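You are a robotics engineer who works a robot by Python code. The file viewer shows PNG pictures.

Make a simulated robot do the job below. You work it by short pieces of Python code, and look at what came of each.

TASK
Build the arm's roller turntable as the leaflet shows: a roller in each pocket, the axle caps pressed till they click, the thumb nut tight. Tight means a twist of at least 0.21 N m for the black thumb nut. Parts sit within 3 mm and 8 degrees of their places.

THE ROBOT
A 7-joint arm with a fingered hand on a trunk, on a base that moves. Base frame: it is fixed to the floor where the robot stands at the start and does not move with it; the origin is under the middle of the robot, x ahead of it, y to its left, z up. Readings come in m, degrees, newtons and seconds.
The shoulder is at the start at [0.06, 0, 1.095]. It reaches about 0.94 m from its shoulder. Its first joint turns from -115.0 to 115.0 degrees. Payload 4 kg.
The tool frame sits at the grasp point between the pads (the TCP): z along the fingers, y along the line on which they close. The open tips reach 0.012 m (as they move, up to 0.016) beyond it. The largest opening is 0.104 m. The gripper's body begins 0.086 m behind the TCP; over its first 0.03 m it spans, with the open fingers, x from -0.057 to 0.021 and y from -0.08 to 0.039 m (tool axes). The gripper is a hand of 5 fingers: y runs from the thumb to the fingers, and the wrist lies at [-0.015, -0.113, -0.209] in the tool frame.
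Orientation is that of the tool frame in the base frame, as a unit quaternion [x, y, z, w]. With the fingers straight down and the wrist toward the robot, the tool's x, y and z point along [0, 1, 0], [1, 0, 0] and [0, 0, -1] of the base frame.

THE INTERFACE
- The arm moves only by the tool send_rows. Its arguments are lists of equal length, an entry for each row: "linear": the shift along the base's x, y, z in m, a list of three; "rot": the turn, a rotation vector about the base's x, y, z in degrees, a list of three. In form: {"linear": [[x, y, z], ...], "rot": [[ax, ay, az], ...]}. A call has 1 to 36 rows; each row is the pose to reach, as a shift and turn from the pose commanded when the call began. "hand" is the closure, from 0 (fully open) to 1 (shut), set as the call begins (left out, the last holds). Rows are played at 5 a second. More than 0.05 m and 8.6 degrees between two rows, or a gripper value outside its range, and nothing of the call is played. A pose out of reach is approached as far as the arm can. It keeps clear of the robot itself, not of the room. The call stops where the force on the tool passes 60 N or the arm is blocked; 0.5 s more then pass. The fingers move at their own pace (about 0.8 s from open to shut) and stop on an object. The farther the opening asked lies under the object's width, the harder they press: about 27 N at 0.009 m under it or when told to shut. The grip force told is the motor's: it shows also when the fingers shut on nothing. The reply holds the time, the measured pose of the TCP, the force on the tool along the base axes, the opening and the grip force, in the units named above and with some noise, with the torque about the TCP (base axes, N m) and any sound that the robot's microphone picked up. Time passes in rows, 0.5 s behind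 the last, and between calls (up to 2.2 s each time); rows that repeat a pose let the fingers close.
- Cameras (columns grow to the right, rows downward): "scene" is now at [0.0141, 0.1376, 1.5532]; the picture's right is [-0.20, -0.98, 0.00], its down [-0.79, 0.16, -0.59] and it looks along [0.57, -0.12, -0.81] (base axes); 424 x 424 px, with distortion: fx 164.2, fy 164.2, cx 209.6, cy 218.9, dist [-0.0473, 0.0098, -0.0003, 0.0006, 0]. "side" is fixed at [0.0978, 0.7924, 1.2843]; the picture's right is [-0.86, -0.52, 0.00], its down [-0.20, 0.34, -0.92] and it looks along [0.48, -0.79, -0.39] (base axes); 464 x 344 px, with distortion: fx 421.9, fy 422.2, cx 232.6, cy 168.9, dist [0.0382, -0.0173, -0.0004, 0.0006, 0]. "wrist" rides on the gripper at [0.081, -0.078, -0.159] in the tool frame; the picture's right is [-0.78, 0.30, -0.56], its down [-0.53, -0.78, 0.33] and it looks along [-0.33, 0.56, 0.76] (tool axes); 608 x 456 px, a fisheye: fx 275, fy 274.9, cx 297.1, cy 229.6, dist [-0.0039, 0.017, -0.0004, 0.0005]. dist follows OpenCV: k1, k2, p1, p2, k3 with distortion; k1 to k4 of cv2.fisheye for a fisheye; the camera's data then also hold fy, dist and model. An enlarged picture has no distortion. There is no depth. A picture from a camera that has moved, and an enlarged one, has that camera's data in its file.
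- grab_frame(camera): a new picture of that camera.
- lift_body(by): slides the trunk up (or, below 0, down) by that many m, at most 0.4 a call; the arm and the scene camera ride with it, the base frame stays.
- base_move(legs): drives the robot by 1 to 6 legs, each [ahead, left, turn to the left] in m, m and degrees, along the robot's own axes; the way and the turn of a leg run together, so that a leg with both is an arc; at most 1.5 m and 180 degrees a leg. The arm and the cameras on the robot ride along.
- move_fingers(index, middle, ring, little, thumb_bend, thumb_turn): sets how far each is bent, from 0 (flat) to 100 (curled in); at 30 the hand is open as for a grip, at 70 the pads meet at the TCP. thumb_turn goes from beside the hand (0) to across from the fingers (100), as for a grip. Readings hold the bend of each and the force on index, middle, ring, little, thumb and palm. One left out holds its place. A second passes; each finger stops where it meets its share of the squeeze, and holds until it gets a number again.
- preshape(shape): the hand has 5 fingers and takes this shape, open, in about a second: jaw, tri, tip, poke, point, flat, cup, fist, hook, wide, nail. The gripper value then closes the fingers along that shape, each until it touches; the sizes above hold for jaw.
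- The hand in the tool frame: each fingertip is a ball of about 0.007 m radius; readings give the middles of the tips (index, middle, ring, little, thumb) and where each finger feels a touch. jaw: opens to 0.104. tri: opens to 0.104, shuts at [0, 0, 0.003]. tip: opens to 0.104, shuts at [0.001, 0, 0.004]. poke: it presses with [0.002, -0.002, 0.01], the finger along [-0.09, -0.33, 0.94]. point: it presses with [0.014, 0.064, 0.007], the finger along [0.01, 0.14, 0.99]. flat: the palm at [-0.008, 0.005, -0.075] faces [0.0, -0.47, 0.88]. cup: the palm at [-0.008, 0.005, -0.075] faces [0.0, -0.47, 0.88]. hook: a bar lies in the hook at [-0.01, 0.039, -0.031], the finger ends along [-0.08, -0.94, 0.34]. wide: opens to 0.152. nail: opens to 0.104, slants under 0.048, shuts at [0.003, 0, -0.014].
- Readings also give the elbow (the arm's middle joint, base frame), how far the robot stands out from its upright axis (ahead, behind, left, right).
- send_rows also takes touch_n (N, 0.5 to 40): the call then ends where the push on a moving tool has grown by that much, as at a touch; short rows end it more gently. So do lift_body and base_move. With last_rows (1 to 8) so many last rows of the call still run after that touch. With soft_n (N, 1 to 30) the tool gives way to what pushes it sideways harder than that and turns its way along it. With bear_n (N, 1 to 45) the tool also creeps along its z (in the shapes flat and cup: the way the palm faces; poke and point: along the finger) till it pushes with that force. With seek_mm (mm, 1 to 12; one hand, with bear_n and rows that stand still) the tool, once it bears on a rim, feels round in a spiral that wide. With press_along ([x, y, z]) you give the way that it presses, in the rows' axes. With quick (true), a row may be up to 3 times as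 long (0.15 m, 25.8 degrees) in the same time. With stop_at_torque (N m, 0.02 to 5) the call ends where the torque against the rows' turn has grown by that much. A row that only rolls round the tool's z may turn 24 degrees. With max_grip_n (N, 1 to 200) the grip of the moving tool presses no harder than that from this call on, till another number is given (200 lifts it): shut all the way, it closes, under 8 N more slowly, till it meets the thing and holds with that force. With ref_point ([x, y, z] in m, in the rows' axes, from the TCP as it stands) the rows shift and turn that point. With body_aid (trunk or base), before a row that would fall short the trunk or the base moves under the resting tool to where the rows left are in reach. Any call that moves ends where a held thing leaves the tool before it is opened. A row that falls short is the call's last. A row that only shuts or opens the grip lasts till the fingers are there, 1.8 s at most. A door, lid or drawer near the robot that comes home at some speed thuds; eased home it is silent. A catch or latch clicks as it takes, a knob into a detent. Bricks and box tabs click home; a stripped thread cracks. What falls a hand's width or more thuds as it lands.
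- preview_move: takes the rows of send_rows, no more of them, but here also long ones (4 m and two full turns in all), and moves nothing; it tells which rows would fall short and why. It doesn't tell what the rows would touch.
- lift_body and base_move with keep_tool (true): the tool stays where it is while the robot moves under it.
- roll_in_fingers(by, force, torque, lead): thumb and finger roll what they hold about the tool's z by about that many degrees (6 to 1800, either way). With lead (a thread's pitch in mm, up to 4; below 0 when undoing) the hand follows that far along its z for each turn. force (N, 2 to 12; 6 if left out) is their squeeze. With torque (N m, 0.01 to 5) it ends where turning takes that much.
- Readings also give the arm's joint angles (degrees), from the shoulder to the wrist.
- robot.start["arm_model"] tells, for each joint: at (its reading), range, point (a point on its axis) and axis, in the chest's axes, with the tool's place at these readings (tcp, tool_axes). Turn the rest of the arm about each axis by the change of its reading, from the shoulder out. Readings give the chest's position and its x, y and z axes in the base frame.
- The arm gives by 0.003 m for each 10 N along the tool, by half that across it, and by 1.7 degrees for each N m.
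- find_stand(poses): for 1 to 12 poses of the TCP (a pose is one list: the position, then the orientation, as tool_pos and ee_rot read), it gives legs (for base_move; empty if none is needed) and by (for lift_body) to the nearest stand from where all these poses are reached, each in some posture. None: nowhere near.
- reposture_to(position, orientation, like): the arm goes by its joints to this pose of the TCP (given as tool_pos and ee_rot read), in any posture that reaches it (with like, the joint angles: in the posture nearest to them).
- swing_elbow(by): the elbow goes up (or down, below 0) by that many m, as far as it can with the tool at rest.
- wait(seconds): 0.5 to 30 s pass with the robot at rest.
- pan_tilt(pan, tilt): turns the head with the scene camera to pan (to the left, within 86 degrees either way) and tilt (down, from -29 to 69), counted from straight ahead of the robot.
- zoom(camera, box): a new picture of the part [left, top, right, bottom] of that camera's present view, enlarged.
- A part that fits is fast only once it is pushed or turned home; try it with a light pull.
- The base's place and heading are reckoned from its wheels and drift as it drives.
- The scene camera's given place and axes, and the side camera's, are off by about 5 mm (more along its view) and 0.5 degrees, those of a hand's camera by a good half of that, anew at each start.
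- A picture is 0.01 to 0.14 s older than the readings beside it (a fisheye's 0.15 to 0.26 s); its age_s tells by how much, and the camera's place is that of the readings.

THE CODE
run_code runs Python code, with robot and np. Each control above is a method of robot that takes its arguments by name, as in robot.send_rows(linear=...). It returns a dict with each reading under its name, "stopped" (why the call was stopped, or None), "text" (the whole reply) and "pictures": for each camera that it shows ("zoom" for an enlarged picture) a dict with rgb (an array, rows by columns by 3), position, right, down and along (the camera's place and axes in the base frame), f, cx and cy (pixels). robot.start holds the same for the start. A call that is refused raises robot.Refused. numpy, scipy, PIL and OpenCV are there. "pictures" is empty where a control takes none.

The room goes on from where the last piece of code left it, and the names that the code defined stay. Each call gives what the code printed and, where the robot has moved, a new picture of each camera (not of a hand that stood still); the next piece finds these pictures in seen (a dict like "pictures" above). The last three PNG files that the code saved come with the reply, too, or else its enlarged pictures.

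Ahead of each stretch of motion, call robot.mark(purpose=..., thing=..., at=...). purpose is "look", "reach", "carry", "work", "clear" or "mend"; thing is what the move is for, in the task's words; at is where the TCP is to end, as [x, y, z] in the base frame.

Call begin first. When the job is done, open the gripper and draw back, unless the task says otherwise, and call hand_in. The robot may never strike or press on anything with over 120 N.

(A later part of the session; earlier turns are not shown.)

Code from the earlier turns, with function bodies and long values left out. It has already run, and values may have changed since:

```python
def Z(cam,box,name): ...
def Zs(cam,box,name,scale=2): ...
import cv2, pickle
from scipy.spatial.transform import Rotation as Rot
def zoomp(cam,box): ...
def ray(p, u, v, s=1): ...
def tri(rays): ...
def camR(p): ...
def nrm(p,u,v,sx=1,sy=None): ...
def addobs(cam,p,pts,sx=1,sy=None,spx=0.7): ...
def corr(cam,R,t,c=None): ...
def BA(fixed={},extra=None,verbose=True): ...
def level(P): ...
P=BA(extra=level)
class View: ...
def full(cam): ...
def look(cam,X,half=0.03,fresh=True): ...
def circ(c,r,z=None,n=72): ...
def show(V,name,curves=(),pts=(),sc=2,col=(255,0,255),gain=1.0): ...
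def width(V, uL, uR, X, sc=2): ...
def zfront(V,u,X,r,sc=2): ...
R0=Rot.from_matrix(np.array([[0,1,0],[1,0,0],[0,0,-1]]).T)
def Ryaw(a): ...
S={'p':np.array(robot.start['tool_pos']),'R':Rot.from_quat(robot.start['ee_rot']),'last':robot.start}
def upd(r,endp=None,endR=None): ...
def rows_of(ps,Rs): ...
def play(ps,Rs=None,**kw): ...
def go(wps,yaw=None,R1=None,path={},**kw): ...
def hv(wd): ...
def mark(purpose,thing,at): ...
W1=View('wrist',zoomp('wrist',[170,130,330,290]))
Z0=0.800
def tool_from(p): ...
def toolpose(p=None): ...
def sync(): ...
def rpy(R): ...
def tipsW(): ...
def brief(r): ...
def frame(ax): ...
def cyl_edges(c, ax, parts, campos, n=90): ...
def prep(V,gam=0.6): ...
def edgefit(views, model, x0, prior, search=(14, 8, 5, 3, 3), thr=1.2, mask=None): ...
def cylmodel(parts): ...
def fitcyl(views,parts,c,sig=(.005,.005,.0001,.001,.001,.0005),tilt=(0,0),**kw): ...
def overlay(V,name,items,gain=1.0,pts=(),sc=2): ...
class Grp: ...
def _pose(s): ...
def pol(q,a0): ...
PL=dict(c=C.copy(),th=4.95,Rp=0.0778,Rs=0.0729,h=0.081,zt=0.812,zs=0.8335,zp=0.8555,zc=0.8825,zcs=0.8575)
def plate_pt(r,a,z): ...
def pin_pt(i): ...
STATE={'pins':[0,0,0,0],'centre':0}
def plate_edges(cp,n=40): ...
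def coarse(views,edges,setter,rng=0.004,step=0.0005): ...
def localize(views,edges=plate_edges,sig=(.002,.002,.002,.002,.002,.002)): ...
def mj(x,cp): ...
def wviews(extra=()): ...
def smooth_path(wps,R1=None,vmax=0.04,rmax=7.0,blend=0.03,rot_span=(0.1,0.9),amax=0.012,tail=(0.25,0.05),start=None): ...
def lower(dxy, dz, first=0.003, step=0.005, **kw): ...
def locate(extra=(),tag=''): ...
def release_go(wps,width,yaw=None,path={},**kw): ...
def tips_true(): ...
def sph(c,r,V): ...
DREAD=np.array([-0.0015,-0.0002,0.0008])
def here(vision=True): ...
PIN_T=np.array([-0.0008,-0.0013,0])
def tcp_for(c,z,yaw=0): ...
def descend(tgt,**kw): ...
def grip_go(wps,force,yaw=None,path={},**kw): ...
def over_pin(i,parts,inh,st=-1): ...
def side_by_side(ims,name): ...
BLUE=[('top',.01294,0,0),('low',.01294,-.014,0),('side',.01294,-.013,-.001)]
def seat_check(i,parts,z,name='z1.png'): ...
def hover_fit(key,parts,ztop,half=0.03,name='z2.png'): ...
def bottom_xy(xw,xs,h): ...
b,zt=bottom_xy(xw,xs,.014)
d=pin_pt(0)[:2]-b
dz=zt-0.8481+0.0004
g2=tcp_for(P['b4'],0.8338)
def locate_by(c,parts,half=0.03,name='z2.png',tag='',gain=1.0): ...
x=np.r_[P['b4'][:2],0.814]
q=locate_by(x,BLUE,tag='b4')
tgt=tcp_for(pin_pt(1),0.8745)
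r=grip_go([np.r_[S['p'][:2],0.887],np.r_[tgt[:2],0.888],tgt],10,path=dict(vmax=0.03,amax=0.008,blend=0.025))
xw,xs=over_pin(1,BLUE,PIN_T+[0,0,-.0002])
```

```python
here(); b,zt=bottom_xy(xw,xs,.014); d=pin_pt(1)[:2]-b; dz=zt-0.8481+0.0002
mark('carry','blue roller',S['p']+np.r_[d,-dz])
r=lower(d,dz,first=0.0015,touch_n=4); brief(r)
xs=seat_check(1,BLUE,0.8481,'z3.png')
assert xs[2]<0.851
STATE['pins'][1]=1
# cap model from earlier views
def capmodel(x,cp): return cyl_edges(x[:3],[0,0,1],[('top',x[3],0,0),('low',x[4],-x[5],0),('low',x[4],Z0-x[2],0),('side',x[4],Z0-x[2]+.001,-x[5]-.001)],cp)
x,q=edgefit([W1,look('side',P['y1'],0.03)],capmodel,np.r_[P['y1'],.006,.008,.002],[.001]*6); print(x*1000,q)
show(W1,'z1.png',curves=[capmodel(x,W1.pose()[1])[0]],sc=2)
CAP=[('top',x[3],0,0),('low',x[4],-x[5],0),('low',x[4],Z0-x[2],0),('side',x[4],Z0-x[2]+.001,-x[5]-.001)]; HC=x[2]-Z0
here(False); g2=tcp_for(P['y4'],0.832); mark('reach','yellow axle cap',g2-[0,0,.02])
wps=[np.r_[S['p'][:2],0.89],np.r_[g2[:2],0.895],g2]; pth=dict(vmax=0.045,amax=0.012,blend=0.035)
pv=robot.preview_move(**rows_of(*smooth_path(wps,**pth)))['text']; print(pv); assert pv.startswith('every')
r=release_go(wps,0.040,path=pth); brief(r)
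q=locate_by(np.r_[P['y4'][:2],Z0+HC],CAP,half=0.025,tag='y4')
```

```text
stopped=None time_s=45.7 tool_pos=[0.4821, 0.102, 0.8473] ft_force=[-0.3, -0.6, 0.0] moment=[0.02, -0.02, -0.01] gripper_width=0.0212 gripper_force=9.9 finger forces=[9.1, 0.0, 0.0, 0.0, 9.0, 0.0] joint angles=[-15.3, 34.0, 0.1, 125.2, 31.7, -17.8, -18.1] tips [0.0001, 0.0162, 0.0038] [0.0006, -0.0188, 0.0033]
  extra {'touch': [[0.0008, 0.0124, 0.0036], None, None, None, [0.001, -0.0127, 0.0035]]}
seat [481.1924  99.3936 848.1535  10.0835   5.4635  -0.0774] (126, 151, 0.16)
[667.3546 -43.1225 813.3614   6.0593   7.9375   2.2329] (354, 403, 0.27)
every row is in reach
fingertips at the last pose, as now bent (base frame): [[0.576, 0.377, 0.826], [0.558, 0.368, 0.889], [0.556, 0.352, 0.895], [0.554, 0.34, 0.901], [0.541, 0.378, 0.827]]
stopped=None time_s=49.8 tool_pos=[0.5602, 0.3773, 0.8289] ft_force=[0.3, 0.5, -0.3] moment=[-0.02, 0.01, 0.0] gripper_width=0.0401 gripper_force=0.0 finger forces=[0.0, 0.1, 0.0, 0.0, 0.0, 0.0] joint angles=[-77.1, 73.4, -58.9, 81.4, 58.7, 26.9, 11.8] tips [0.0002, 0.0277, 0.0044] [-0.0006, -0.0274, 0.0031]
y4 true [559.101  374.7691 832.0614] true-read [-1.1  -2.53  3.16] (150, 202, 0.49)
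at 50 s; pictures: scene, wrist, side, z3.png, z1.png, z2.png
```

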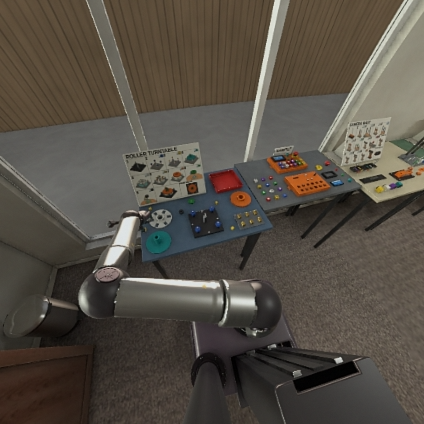

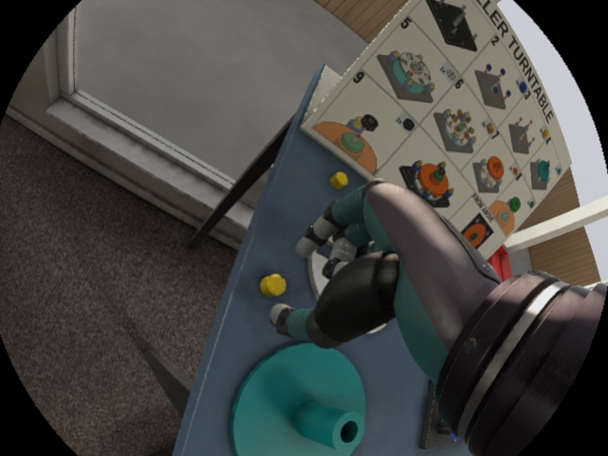

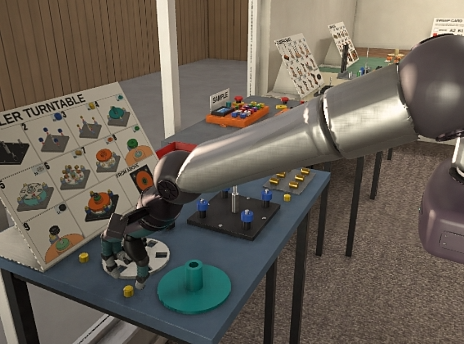

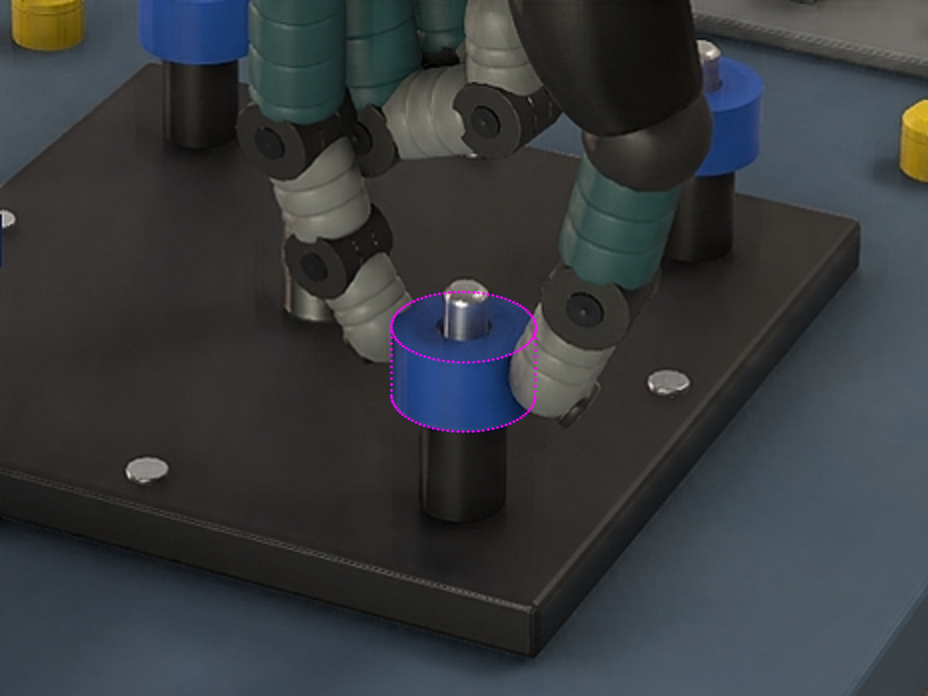

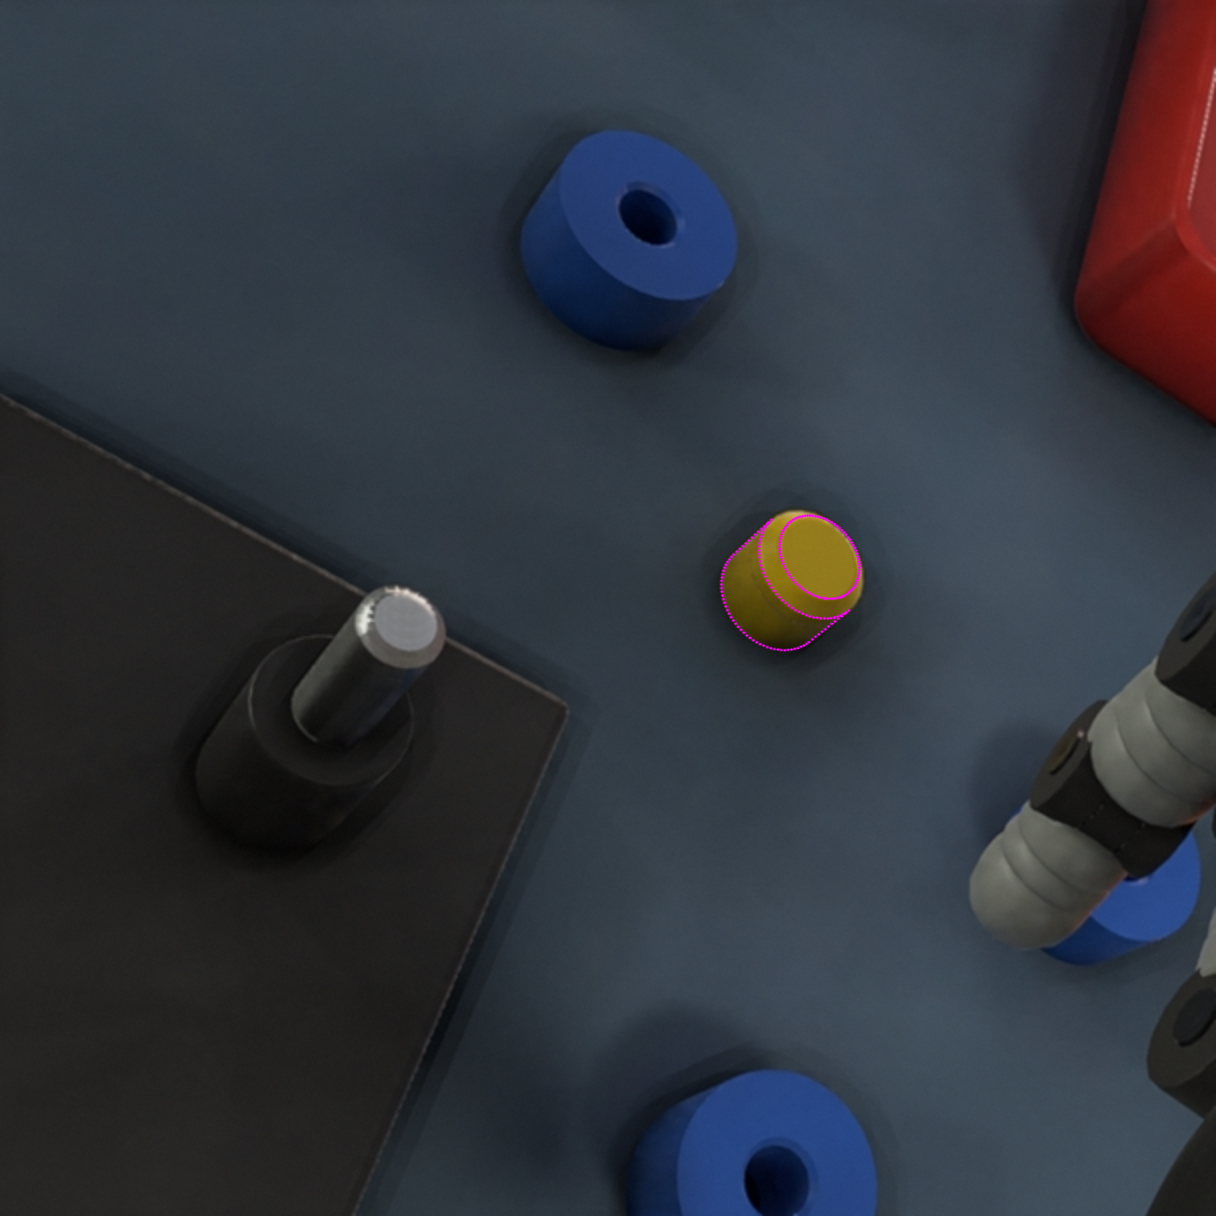

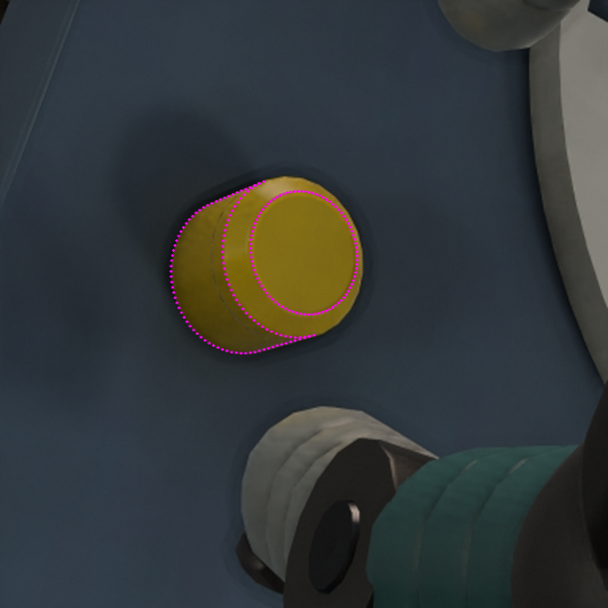

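```python
HC=0.0131
CAP=[('top',.00605,0,0),('top',.00797,-.0021,0),('low',.00797,-HC,0),('side',.00797,-HC+.001,-.003)]
q=locate_by(np.r_[P['y4'][:2],Z0+HC],CAP,half=0.025,tag='y4')
PT=np.array([-0.0009,0,0])
def tips_true():
    g=S['g']; R=Rot.from_rotvec(g.d[3:])*S['Rm']; return S['true']+R.apply(np.array(S['last']['fingertips'])+PT)
tt=tips_true(); print(tt[0],tt[4],rpy(S['Rm']))
Vb=look('side',S['true']-[0,0,.01],0.04); xm=np.r_[P['y4'][:2],Z0+HC,0,0,0]
show(Vb,'z1.png',curves=[sph(tt[0],.007,Vb),sph(tt[4],.0075,Vb),cylmodel(CAP)(xm,Vb.pose()[1])[0]],sc=3);
```

```text
y4 true [559.474  374.4306 831.    ] true-read [-0.73 -2.87  2.1 ] (211, 247, 0.35)
[0.5872 0.3737 0.8266] [0.5321 0.373  0.8279] [-0.14  0.14 -0.07]
at 50 s; pictures: z2.png, z1.png
```

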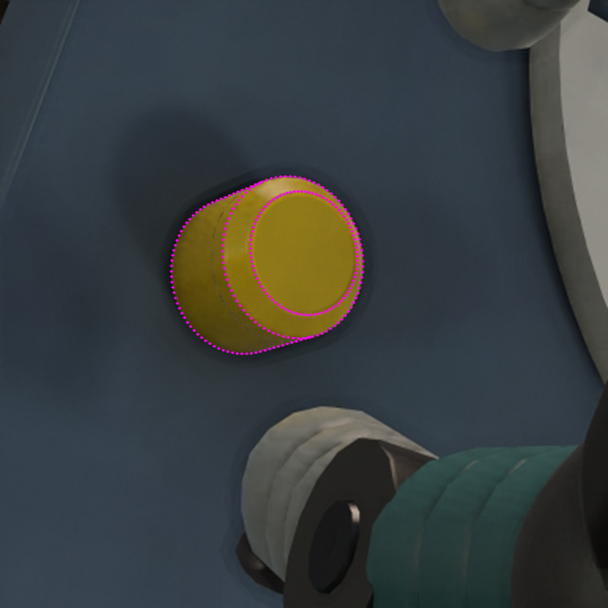

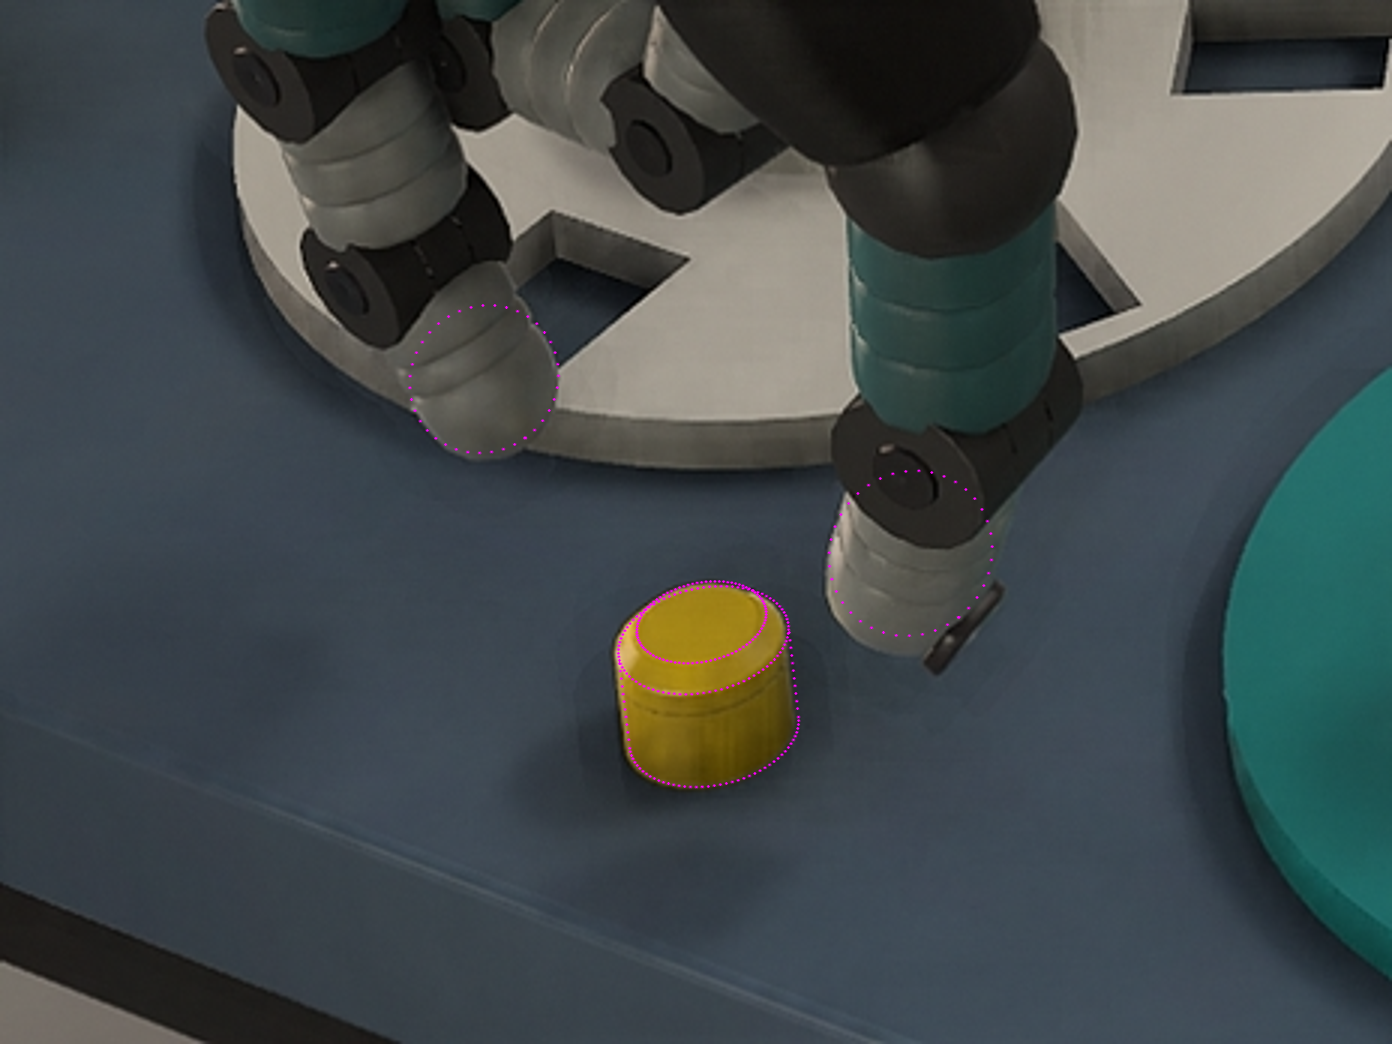

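```python
c4=np.r_[P['y4'][:2],Z0+HC]
here(); tgt=tcp_for(c4,0.8127); mark('reach','yellow axle cap',tgt)
r=descend(tgt,touch_n=5); brief(r)
q=locate_by(c4,CAP,half=0.03,tag='y4'); print('in hand',S['Rm'].inv().apply(c4-S['true'])*1000)
tt=tips_true(); Vb=look('side',S['true']-[0,0,.0],0.04); xm=np.r_[c4,0,0,0]
show(Vb,'z1.png',curves=[sph(tt[0],.007,Vb),sph(tt[4],.0075,Vb),cylmodel(CAP)(xm,Vb.pose()[1])[0]],sc=2);
```

```text
stopped=None time_s=51.1 tool_pos=[0.5571, 0.3811, 0.8121] ft_force=[0.2, 0.2, -0.3] moment=[0.0, -0.01, 0.0] gripper_width=0.0401 gripper_force=0.0 finger forces=[0.0, 0.0, 0.0, 0.1, 0.0, 0.0] joint angles=[-77.1, 75.1, -57.9, 80.7, 59.0, 25.7, 12.9] tips [0.0002, 0.0277, 0.0044] [-0.0006, -0.0274, 0.0031]
y4 true [555.756  378.7322 814.5958] true-read [-1.34 -2.37  2.5 ] (199, 247, 0.35)
in hand [-1.0127  0.3525  1.4976]
at 51 s; pictures: scene, wrist, side, z2.png, z1.png
```

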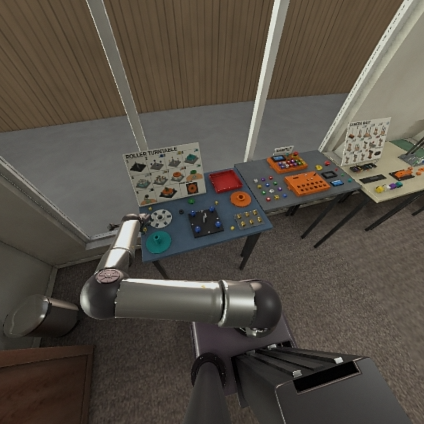

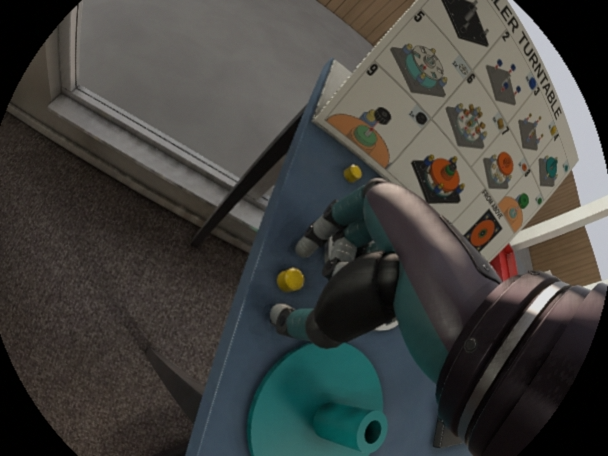

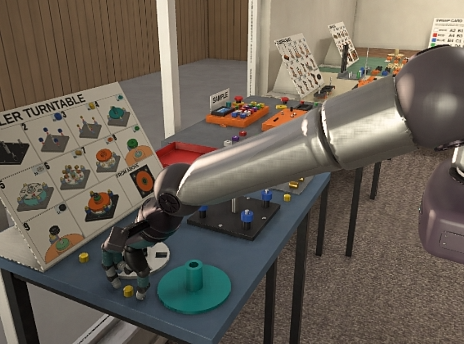

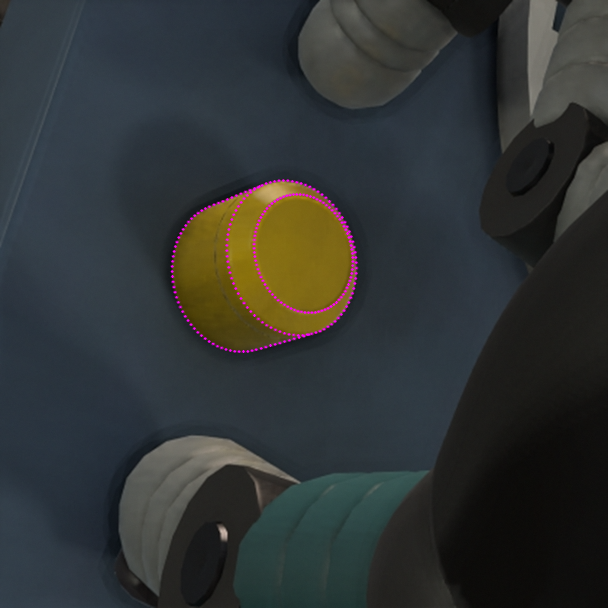

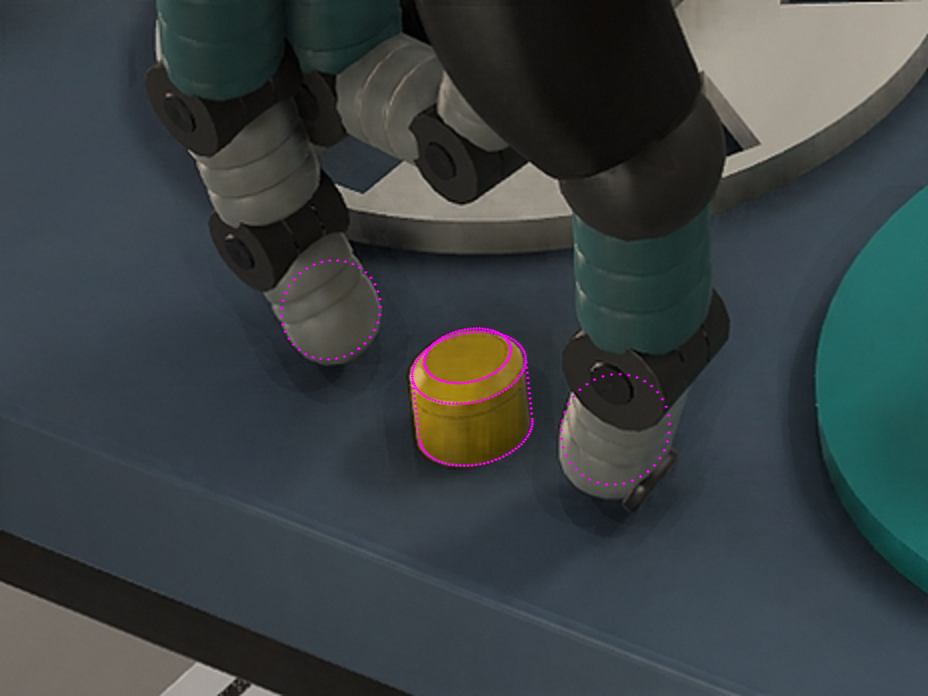

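```python
here(); inh=np.array([-0.001,-0.0006,0.0003])
tgt=np.r_[pin_pt(1)[:2]-R0.apply(inh)[:2],0.8561+0.004+HC+0.0003]; mark('carry','yellow axle cap',tgt-[0,0,.012])
r=grip_go([np.r_[S['p'][:2],0.895],np.r_[tgt[:2],0.897],tgt],14,path=dict(vmax=0.04,amax=0.01,blend=0.035,tail=(.4,.15,.03))); brief(r)
xw,xs=over_pin(1,CAP,inh,st=1)
```

```text
stopped=None time_s=56.1 tool_pos=[0.484, 0.1026, 0.874] ft_force=[0.0, -0.2, -0.7] moment=[0.02, -0.01, -0.01] gripper_width=0.01 gripper_force=6.3 finger forces=[5.7, 0.1, 0.0, 0.0, 5.4, 0.0] joint angles=[-17.4, 29.3, -2.0, 125.3, 39.4, -13.5, -25.5] tips [0.0007, 0.011, 0.0039] [-0.0004, -0.0138, 0.003]
  extra {'touch': [[0.0013, 0.0069, 0.0044], None, None, None, [0.0021, -0.0091, 0.003]]}
loc d [-0.25 -1.68  0.54] [-0.03 -0.01 -0.02] (268, 353, 0.42)
pin1 true [483.2638 101.4354 875.7176] true-read [-0.74 -1.16  1.72] rpy [-0.2   0.18  0.03]
wrist [490.2754  94.7101 860.46   107.3891  19.2807   0.9498] (123, 189, 0.64) in hand [-6.6861  7.0553 15.2547]
side  [489.3389  94.6672 860.5548  77.9499 -70.3334   0.6664] (115, 207, 0.89) pin [481.0952  99.3518 856.0604]
at 56 s; pictures: scene, wrist, side, z1.png
```

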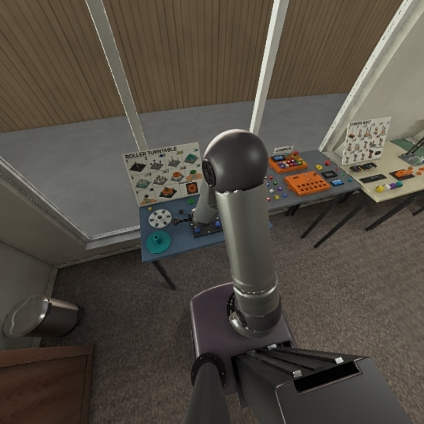

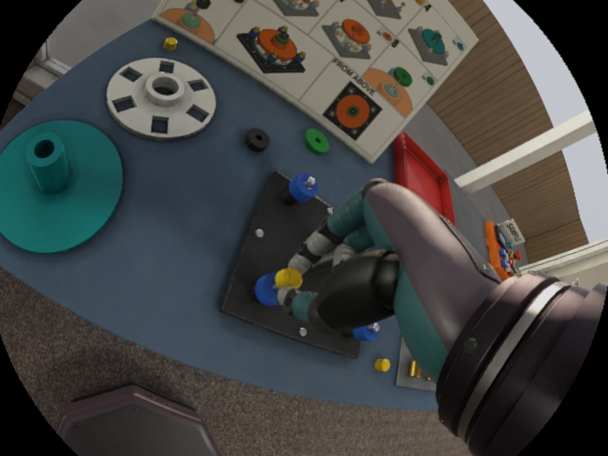

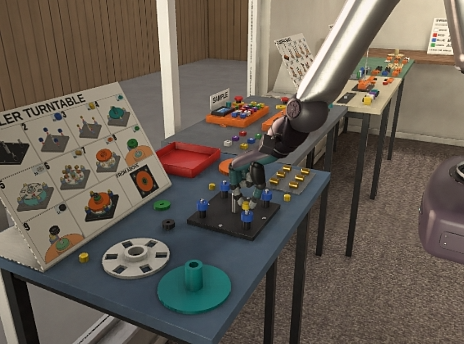

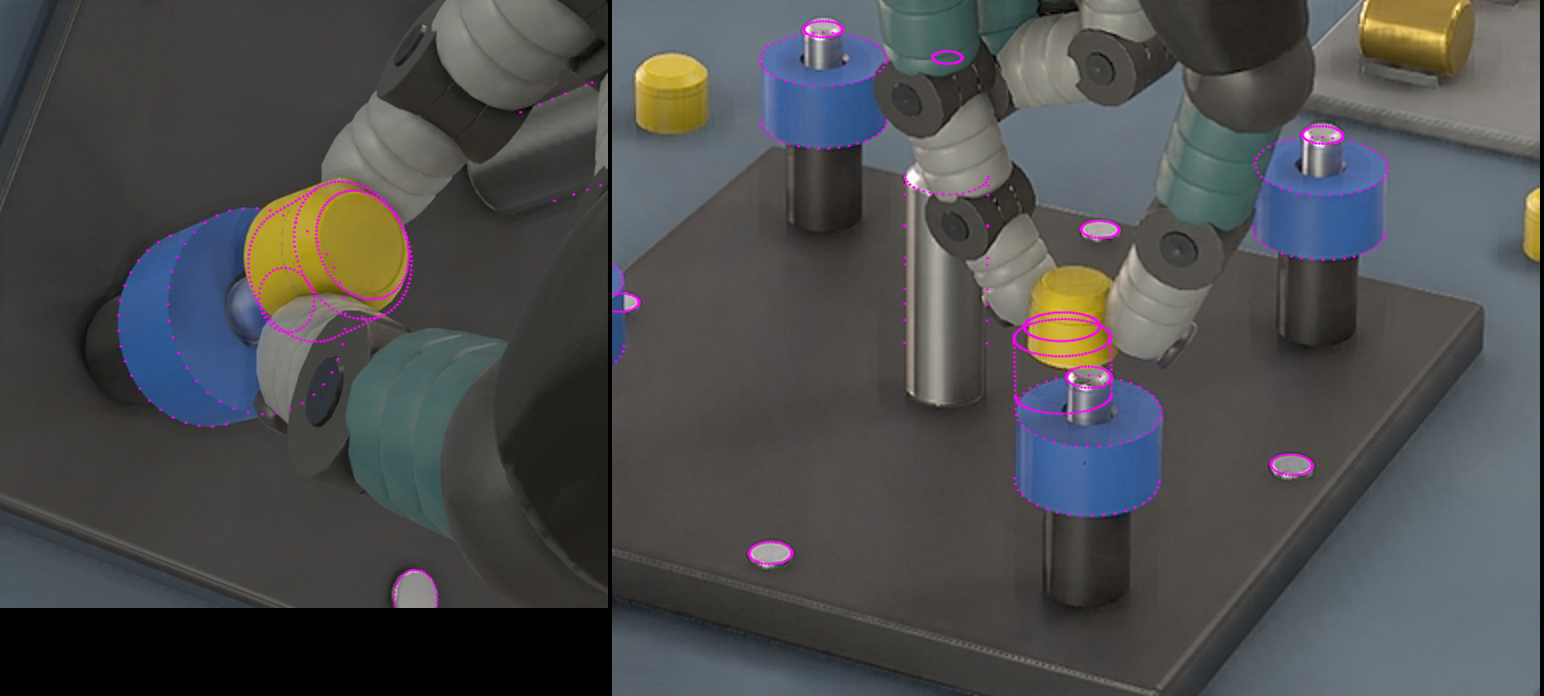

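```python
def colmask(V,kind):
    h=cv2.cvtColor(V.rgb,cv2.COLOR_RGB2HSV).astype(int)
    H,Sa,Va_=h[...,0],h[...,1],h[...,2]
    return {'yellow':(H>15)&(H<35)&(Sa>140)&(Va_>45),'blue':(H>100)&(H<120)&(Sa>130),'green':(H>50)&(H<80)&(Sa>110),'teal':(H>78)&(H<96)&(Sa>130),'orange':(H>4)&(H<16)&(Sa>150)}[kind]
def inhand_fit(Va,Vb,parts,c,rng=0.006):
    xm=np.r_[c,0,0,0]; c=c+coarse([Va],lambda cp:cylmodel(parts)(xm,cp),None,rng=rng)
    xw,q=fitcyl([Va],parts,c,sig=(.003,.003,.00005,.1,.1,.000001),search=(8,5,3,3)); print('wrist',xw*1000,q)
    xj,q=fitcyl([Va,Vb],parts,xw[:3],tilt=xw[3:5],sig=(.003,.003,.001,.1,.1,.000001),search=(8,5,3,3)); print('joint',xj*1000,q)
    print('in hand',S['Rm'].inv().apply(xj[:3]-S['true'])*1000,'tilt deg',np.degrees(xj[3:5]).round(1))
    a=show(Va,None,curves=[cylmodel(parts)(xj,Va.pose()[1])[0]],gain=1.2,sc=1)
    b=show(Vb,None,curves=[cylmodel(parts)(xj,Vb.pose()[1])[0]],gain=1.2,sc=2)
    side_by_side([a,b],'z1.png'); return xw,xj
c=S['true']+S['Rm'].apply(inh)
Va=look('wrist',c-[0,0,.006],0.025,fresh=False); Va.grp=S['g']; Vb=look('side',c-[0,0,.01],0.03)
xw,xj=inhand_fit(Va,Vb,CAP,c); print(pin_pt(1))
show(Va,'z2.png',sc=2); show(Vb,'z3.png',sc=3);
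```

```text
wrist [482.9662 102.4546 875.4109  -5.6838 -27.2529  -0.0001] (138, 232, 0.67)
joint [483.1747 102.1126 874.7521 -10.2914 -33.4124  -0.    ] (270, 472, 0.81)
in hand [ 0.6801 -0.0854  0.9638] tilt deg [-0.6 -1.9]
[0.4811 0.0994 0.8561]
at 56 s; pictures: z1.png, z2.png, z3.png
```

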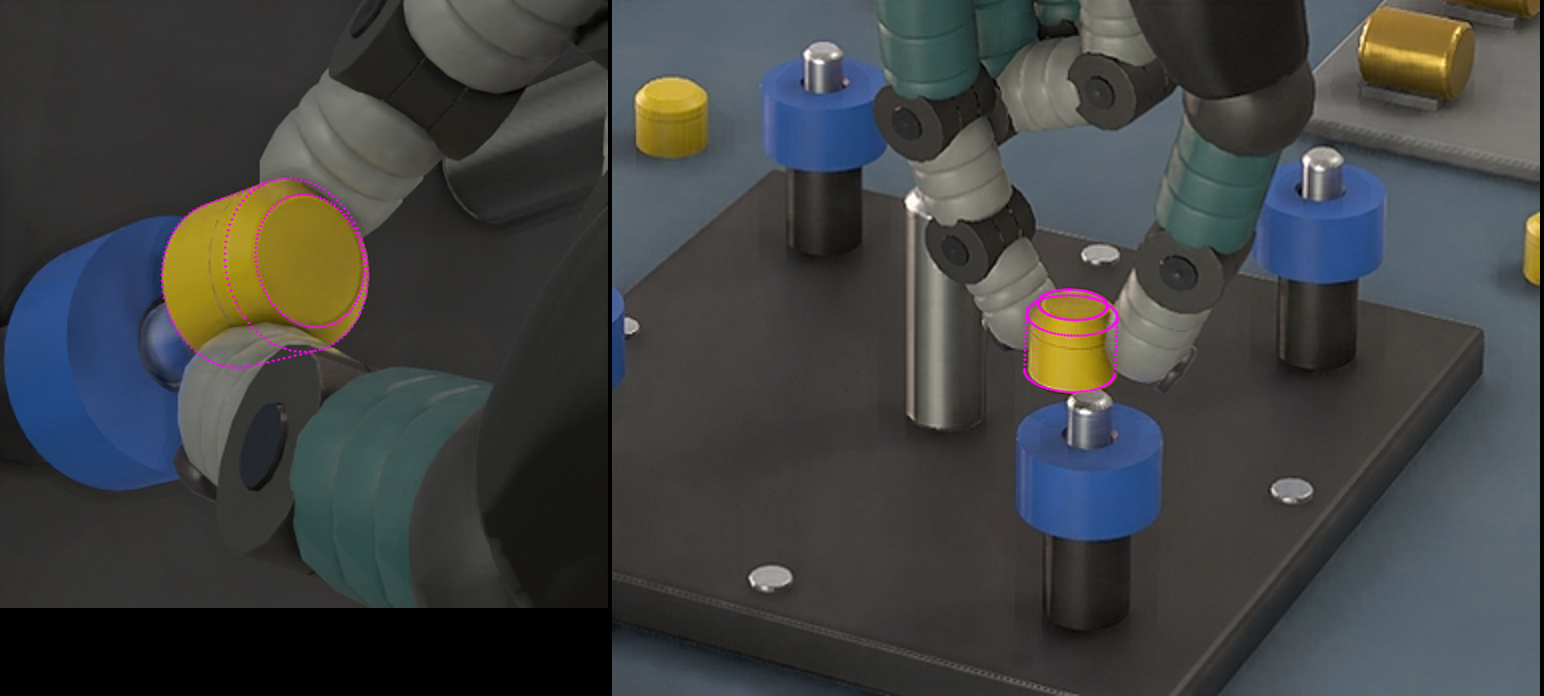

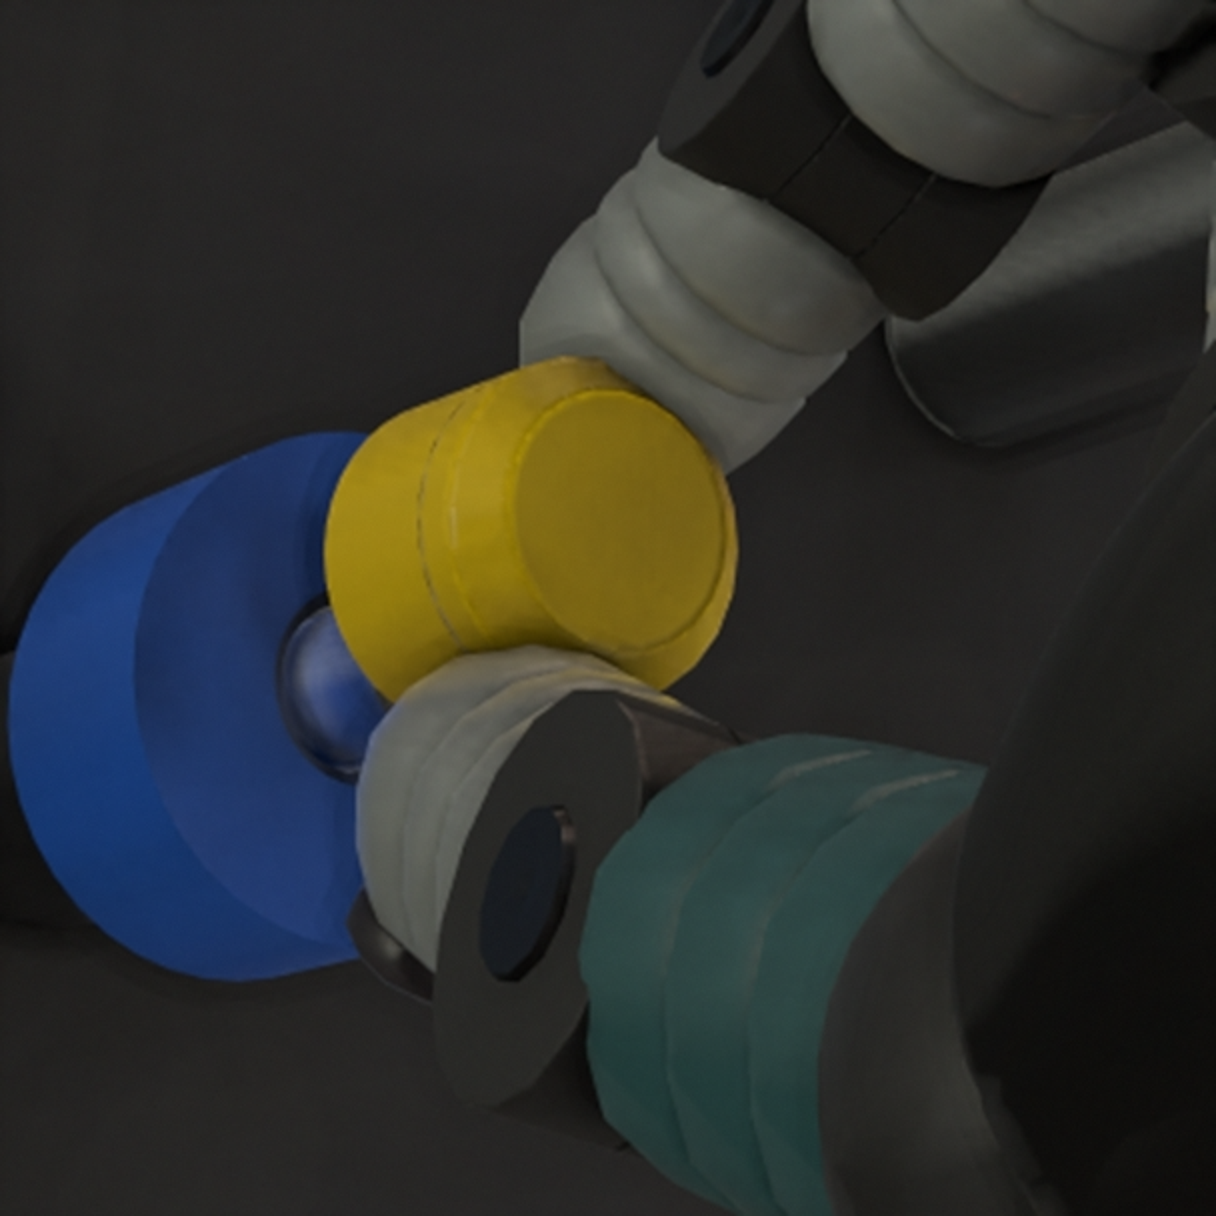

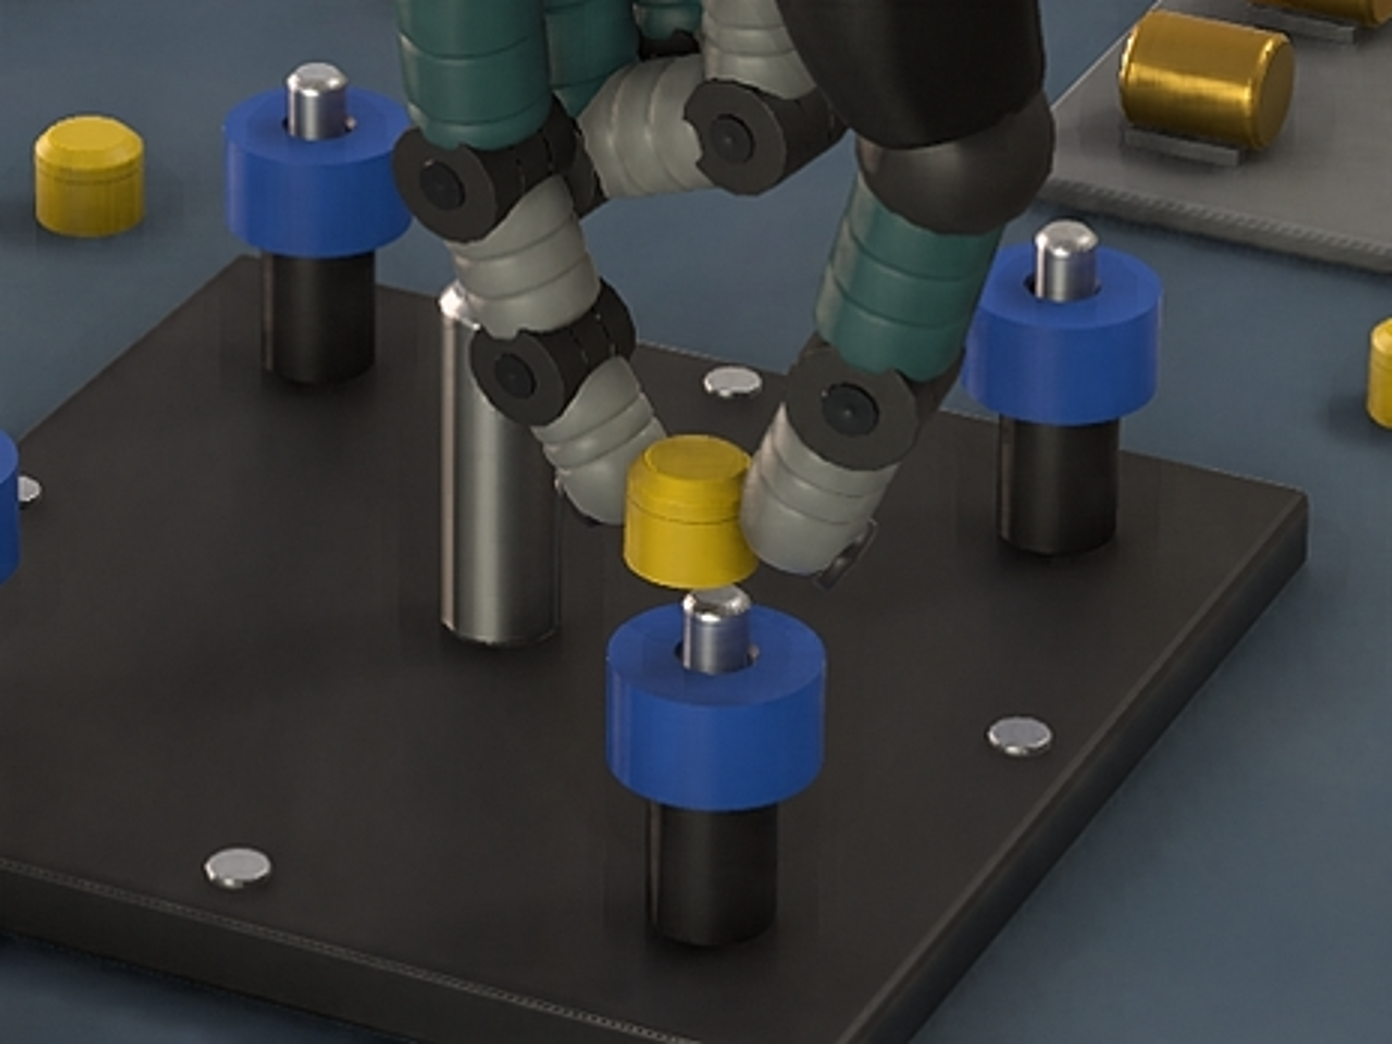

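```python
here(); b=xj[:2]-xj[3:5]*HC; b=(b+xw[:2]-xw[3:5]*HC)/2; d=pin_pt(1)[:2]-b; print(d)
mark('carry','yellow axle cap',S['p']+np.r_[d,-0.012])
p0=S['p'].copy()
r=play([p0+np.r_[d*.7,-.002],p0+np.r_[d,-.0035],p0+np.r_[d,-.0038]]); brief(r)
inh=np.array([0.0007,-0.0001,0.001])
def cap_check(i,inh):
    sync(); c=S['p']+S['Rm'].apply(inh)
    Va=look('wrist',c-[0,0,.012],0.03,fresh=False); g=locate([Va],tag='pin%d'%i); c=S['true']+S['Rm'].apply(inh)
    Vb=look('side',c-[0,0,.01],0.03); xw,xj=inhand_fit(Va,Vb,CAP,c,rng=0.004)
    b=(xj[:2]-xj[3:5]*HC+xw[:2]-xw[3:5]*HC)/2; d=pin_pt(i)[:2]-b; print('to go',d*1000,'gap',(xj[2]-HC-PL['zp'])*1000); return xj,d
xj,d=cap_check(1,inh)
```

```text
[-0.0021 -0.0033]
stopped=None time_s=56.9 tool_pos=[0.4817, 0.0981, 0.8703] ft_force=[0.4, -0.1, 0.0] moment=[-0.01, -0.04, 0.02] gripper_width=0.01 gripper_force=5.6 finger forces=[5.6, 0.1, 0.1, 0.1, 5.4, 0.1] joint angles=[-15.5, 29.8, -0.5, 125.9, 37.6, -14.6, -24.4] tips [0.0007, 0.011, 0.0039] [-0.0004, -0.0138, 0.003]
  extra {'touch': [[0.0017, 0.006, 0.0037], None, None, None, [0.0018, -0.0081, 0.0029]]}
loc d [-0.09 -1.69  0.1 ] [ 0.01 -0.    0.01] (233, 291, 0.38)
pin1 true [481.2487  98.3204 871.8391] true-read [-0.45  0.22  1.54] rpy [-0.18  0.09  0.02]
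wrist [481.2011  99.0528 870.8386 -13.0693 -25.4762   0.    ] (145, 236, 0.72)
joint [480.9124  99.1977 871.3371 -16.6458 -31.1593  -0.    ] (268, 476, 0.84)
in hand [ 0.8791 -0.3354  0.4996] tilt deg [-1.  -1.8]
to go [-0.1562 -0.1445] gap 2.176684079604807
at 57 s; pictures: scene, wrist, side, z1.png
```

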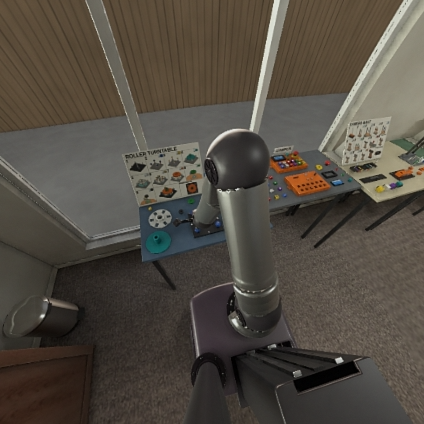

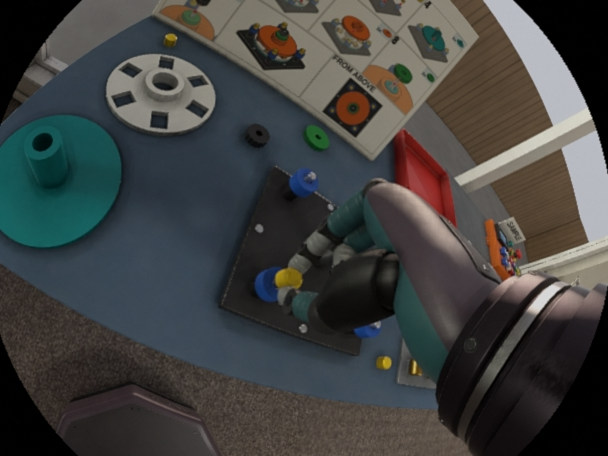

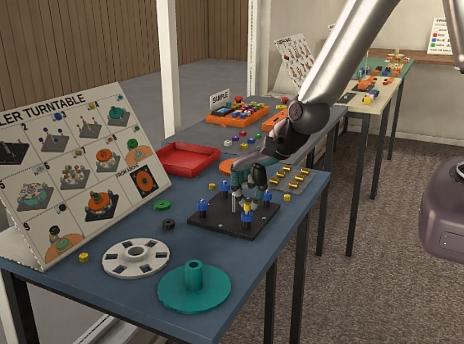

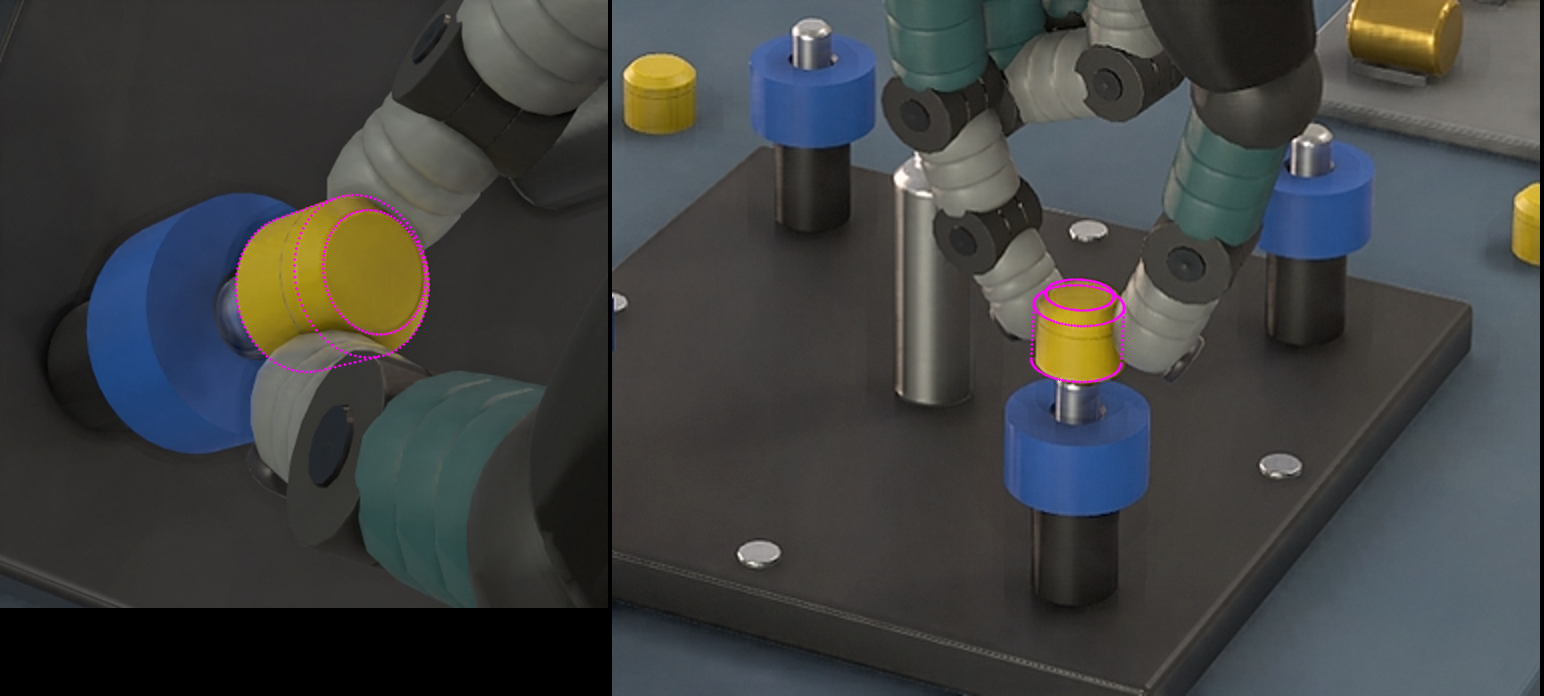

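```python
here(); mark('carry','yellow axle cap',S['p']-[0,0,0.010])
r=lower(d*0,0.0105,first=0.002,step=0.0015,touch_n=4); brief(r); print(r['text'][:200])
xj,d=cap_check(1,inh)
```

```text
stopped=stopped in row 7: the force on the tool changed by as much as was asked; the commanded pose now lies on the row's line, as far along as the tool got time_s=58.8 tool_pos=[0.4815, 0.0989, 0.8639] ft_force=[1.6, -1.7, 0.3] moment=[-0.01, -0.03, -0.01] gripper_width=0.0096 gripper_force=11.7 finger forces=[11.0, 0.0, 0.1, 0.1, 9.2, 0.1] joint angles=[-14.7, 30.7, 0.5, 125.9, 36.7, -15.6, -23.6] tips [0.0007, 0.011, 0.0039] [0.0009, -0.0132, 0.0035]
  extra {'touch': [[0.002, 0.0078, 0.0044], None, None, None, [0.0019, -0.008, 0.0028]], 'stopped in row 7': "the force on the tool changed by as much as was asked; the commanded pose now lies on the row's line, as far along as the tool got"}
time_s: 58.8
tool_pos: [0.4815, 0.0989, 0.8639]
ee_rot: [0.707, 0.707, -0.002, 0.0]
ft_force: [1.6, -1.7, 0.3]
moment: [-0.01, -0.03, -0.01]
gripper_width: 0.0096
gripper_force: 11.7
shape: tip
bend: 
loc d [-1.09 -0.47  0.68] [0.04 0.   0.04] (241, 305, 0.38)
pin1 true [480.5712  97.704  865.4056] true-read [-0.93 -1.2   1.51] rpy [-0.23  0.18 -0.04]
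wrist [481.3712  99.5943 864.4005 -18.3867  61.8378  -0.    ] (151, 225, 0.71)
joint [480.2965 100.6217 866.1182 -48.9373  93.1504  -0.0001] (356, 469, 0.52)
in hand [ 2.914  -0.2807 -0.7254] tilt deg [-2.8  5.3]
to go [-0.1796  0.259 ] gap -3.042242499752046
at 59 s; pictures: scene, wrist, side, z1.png
```

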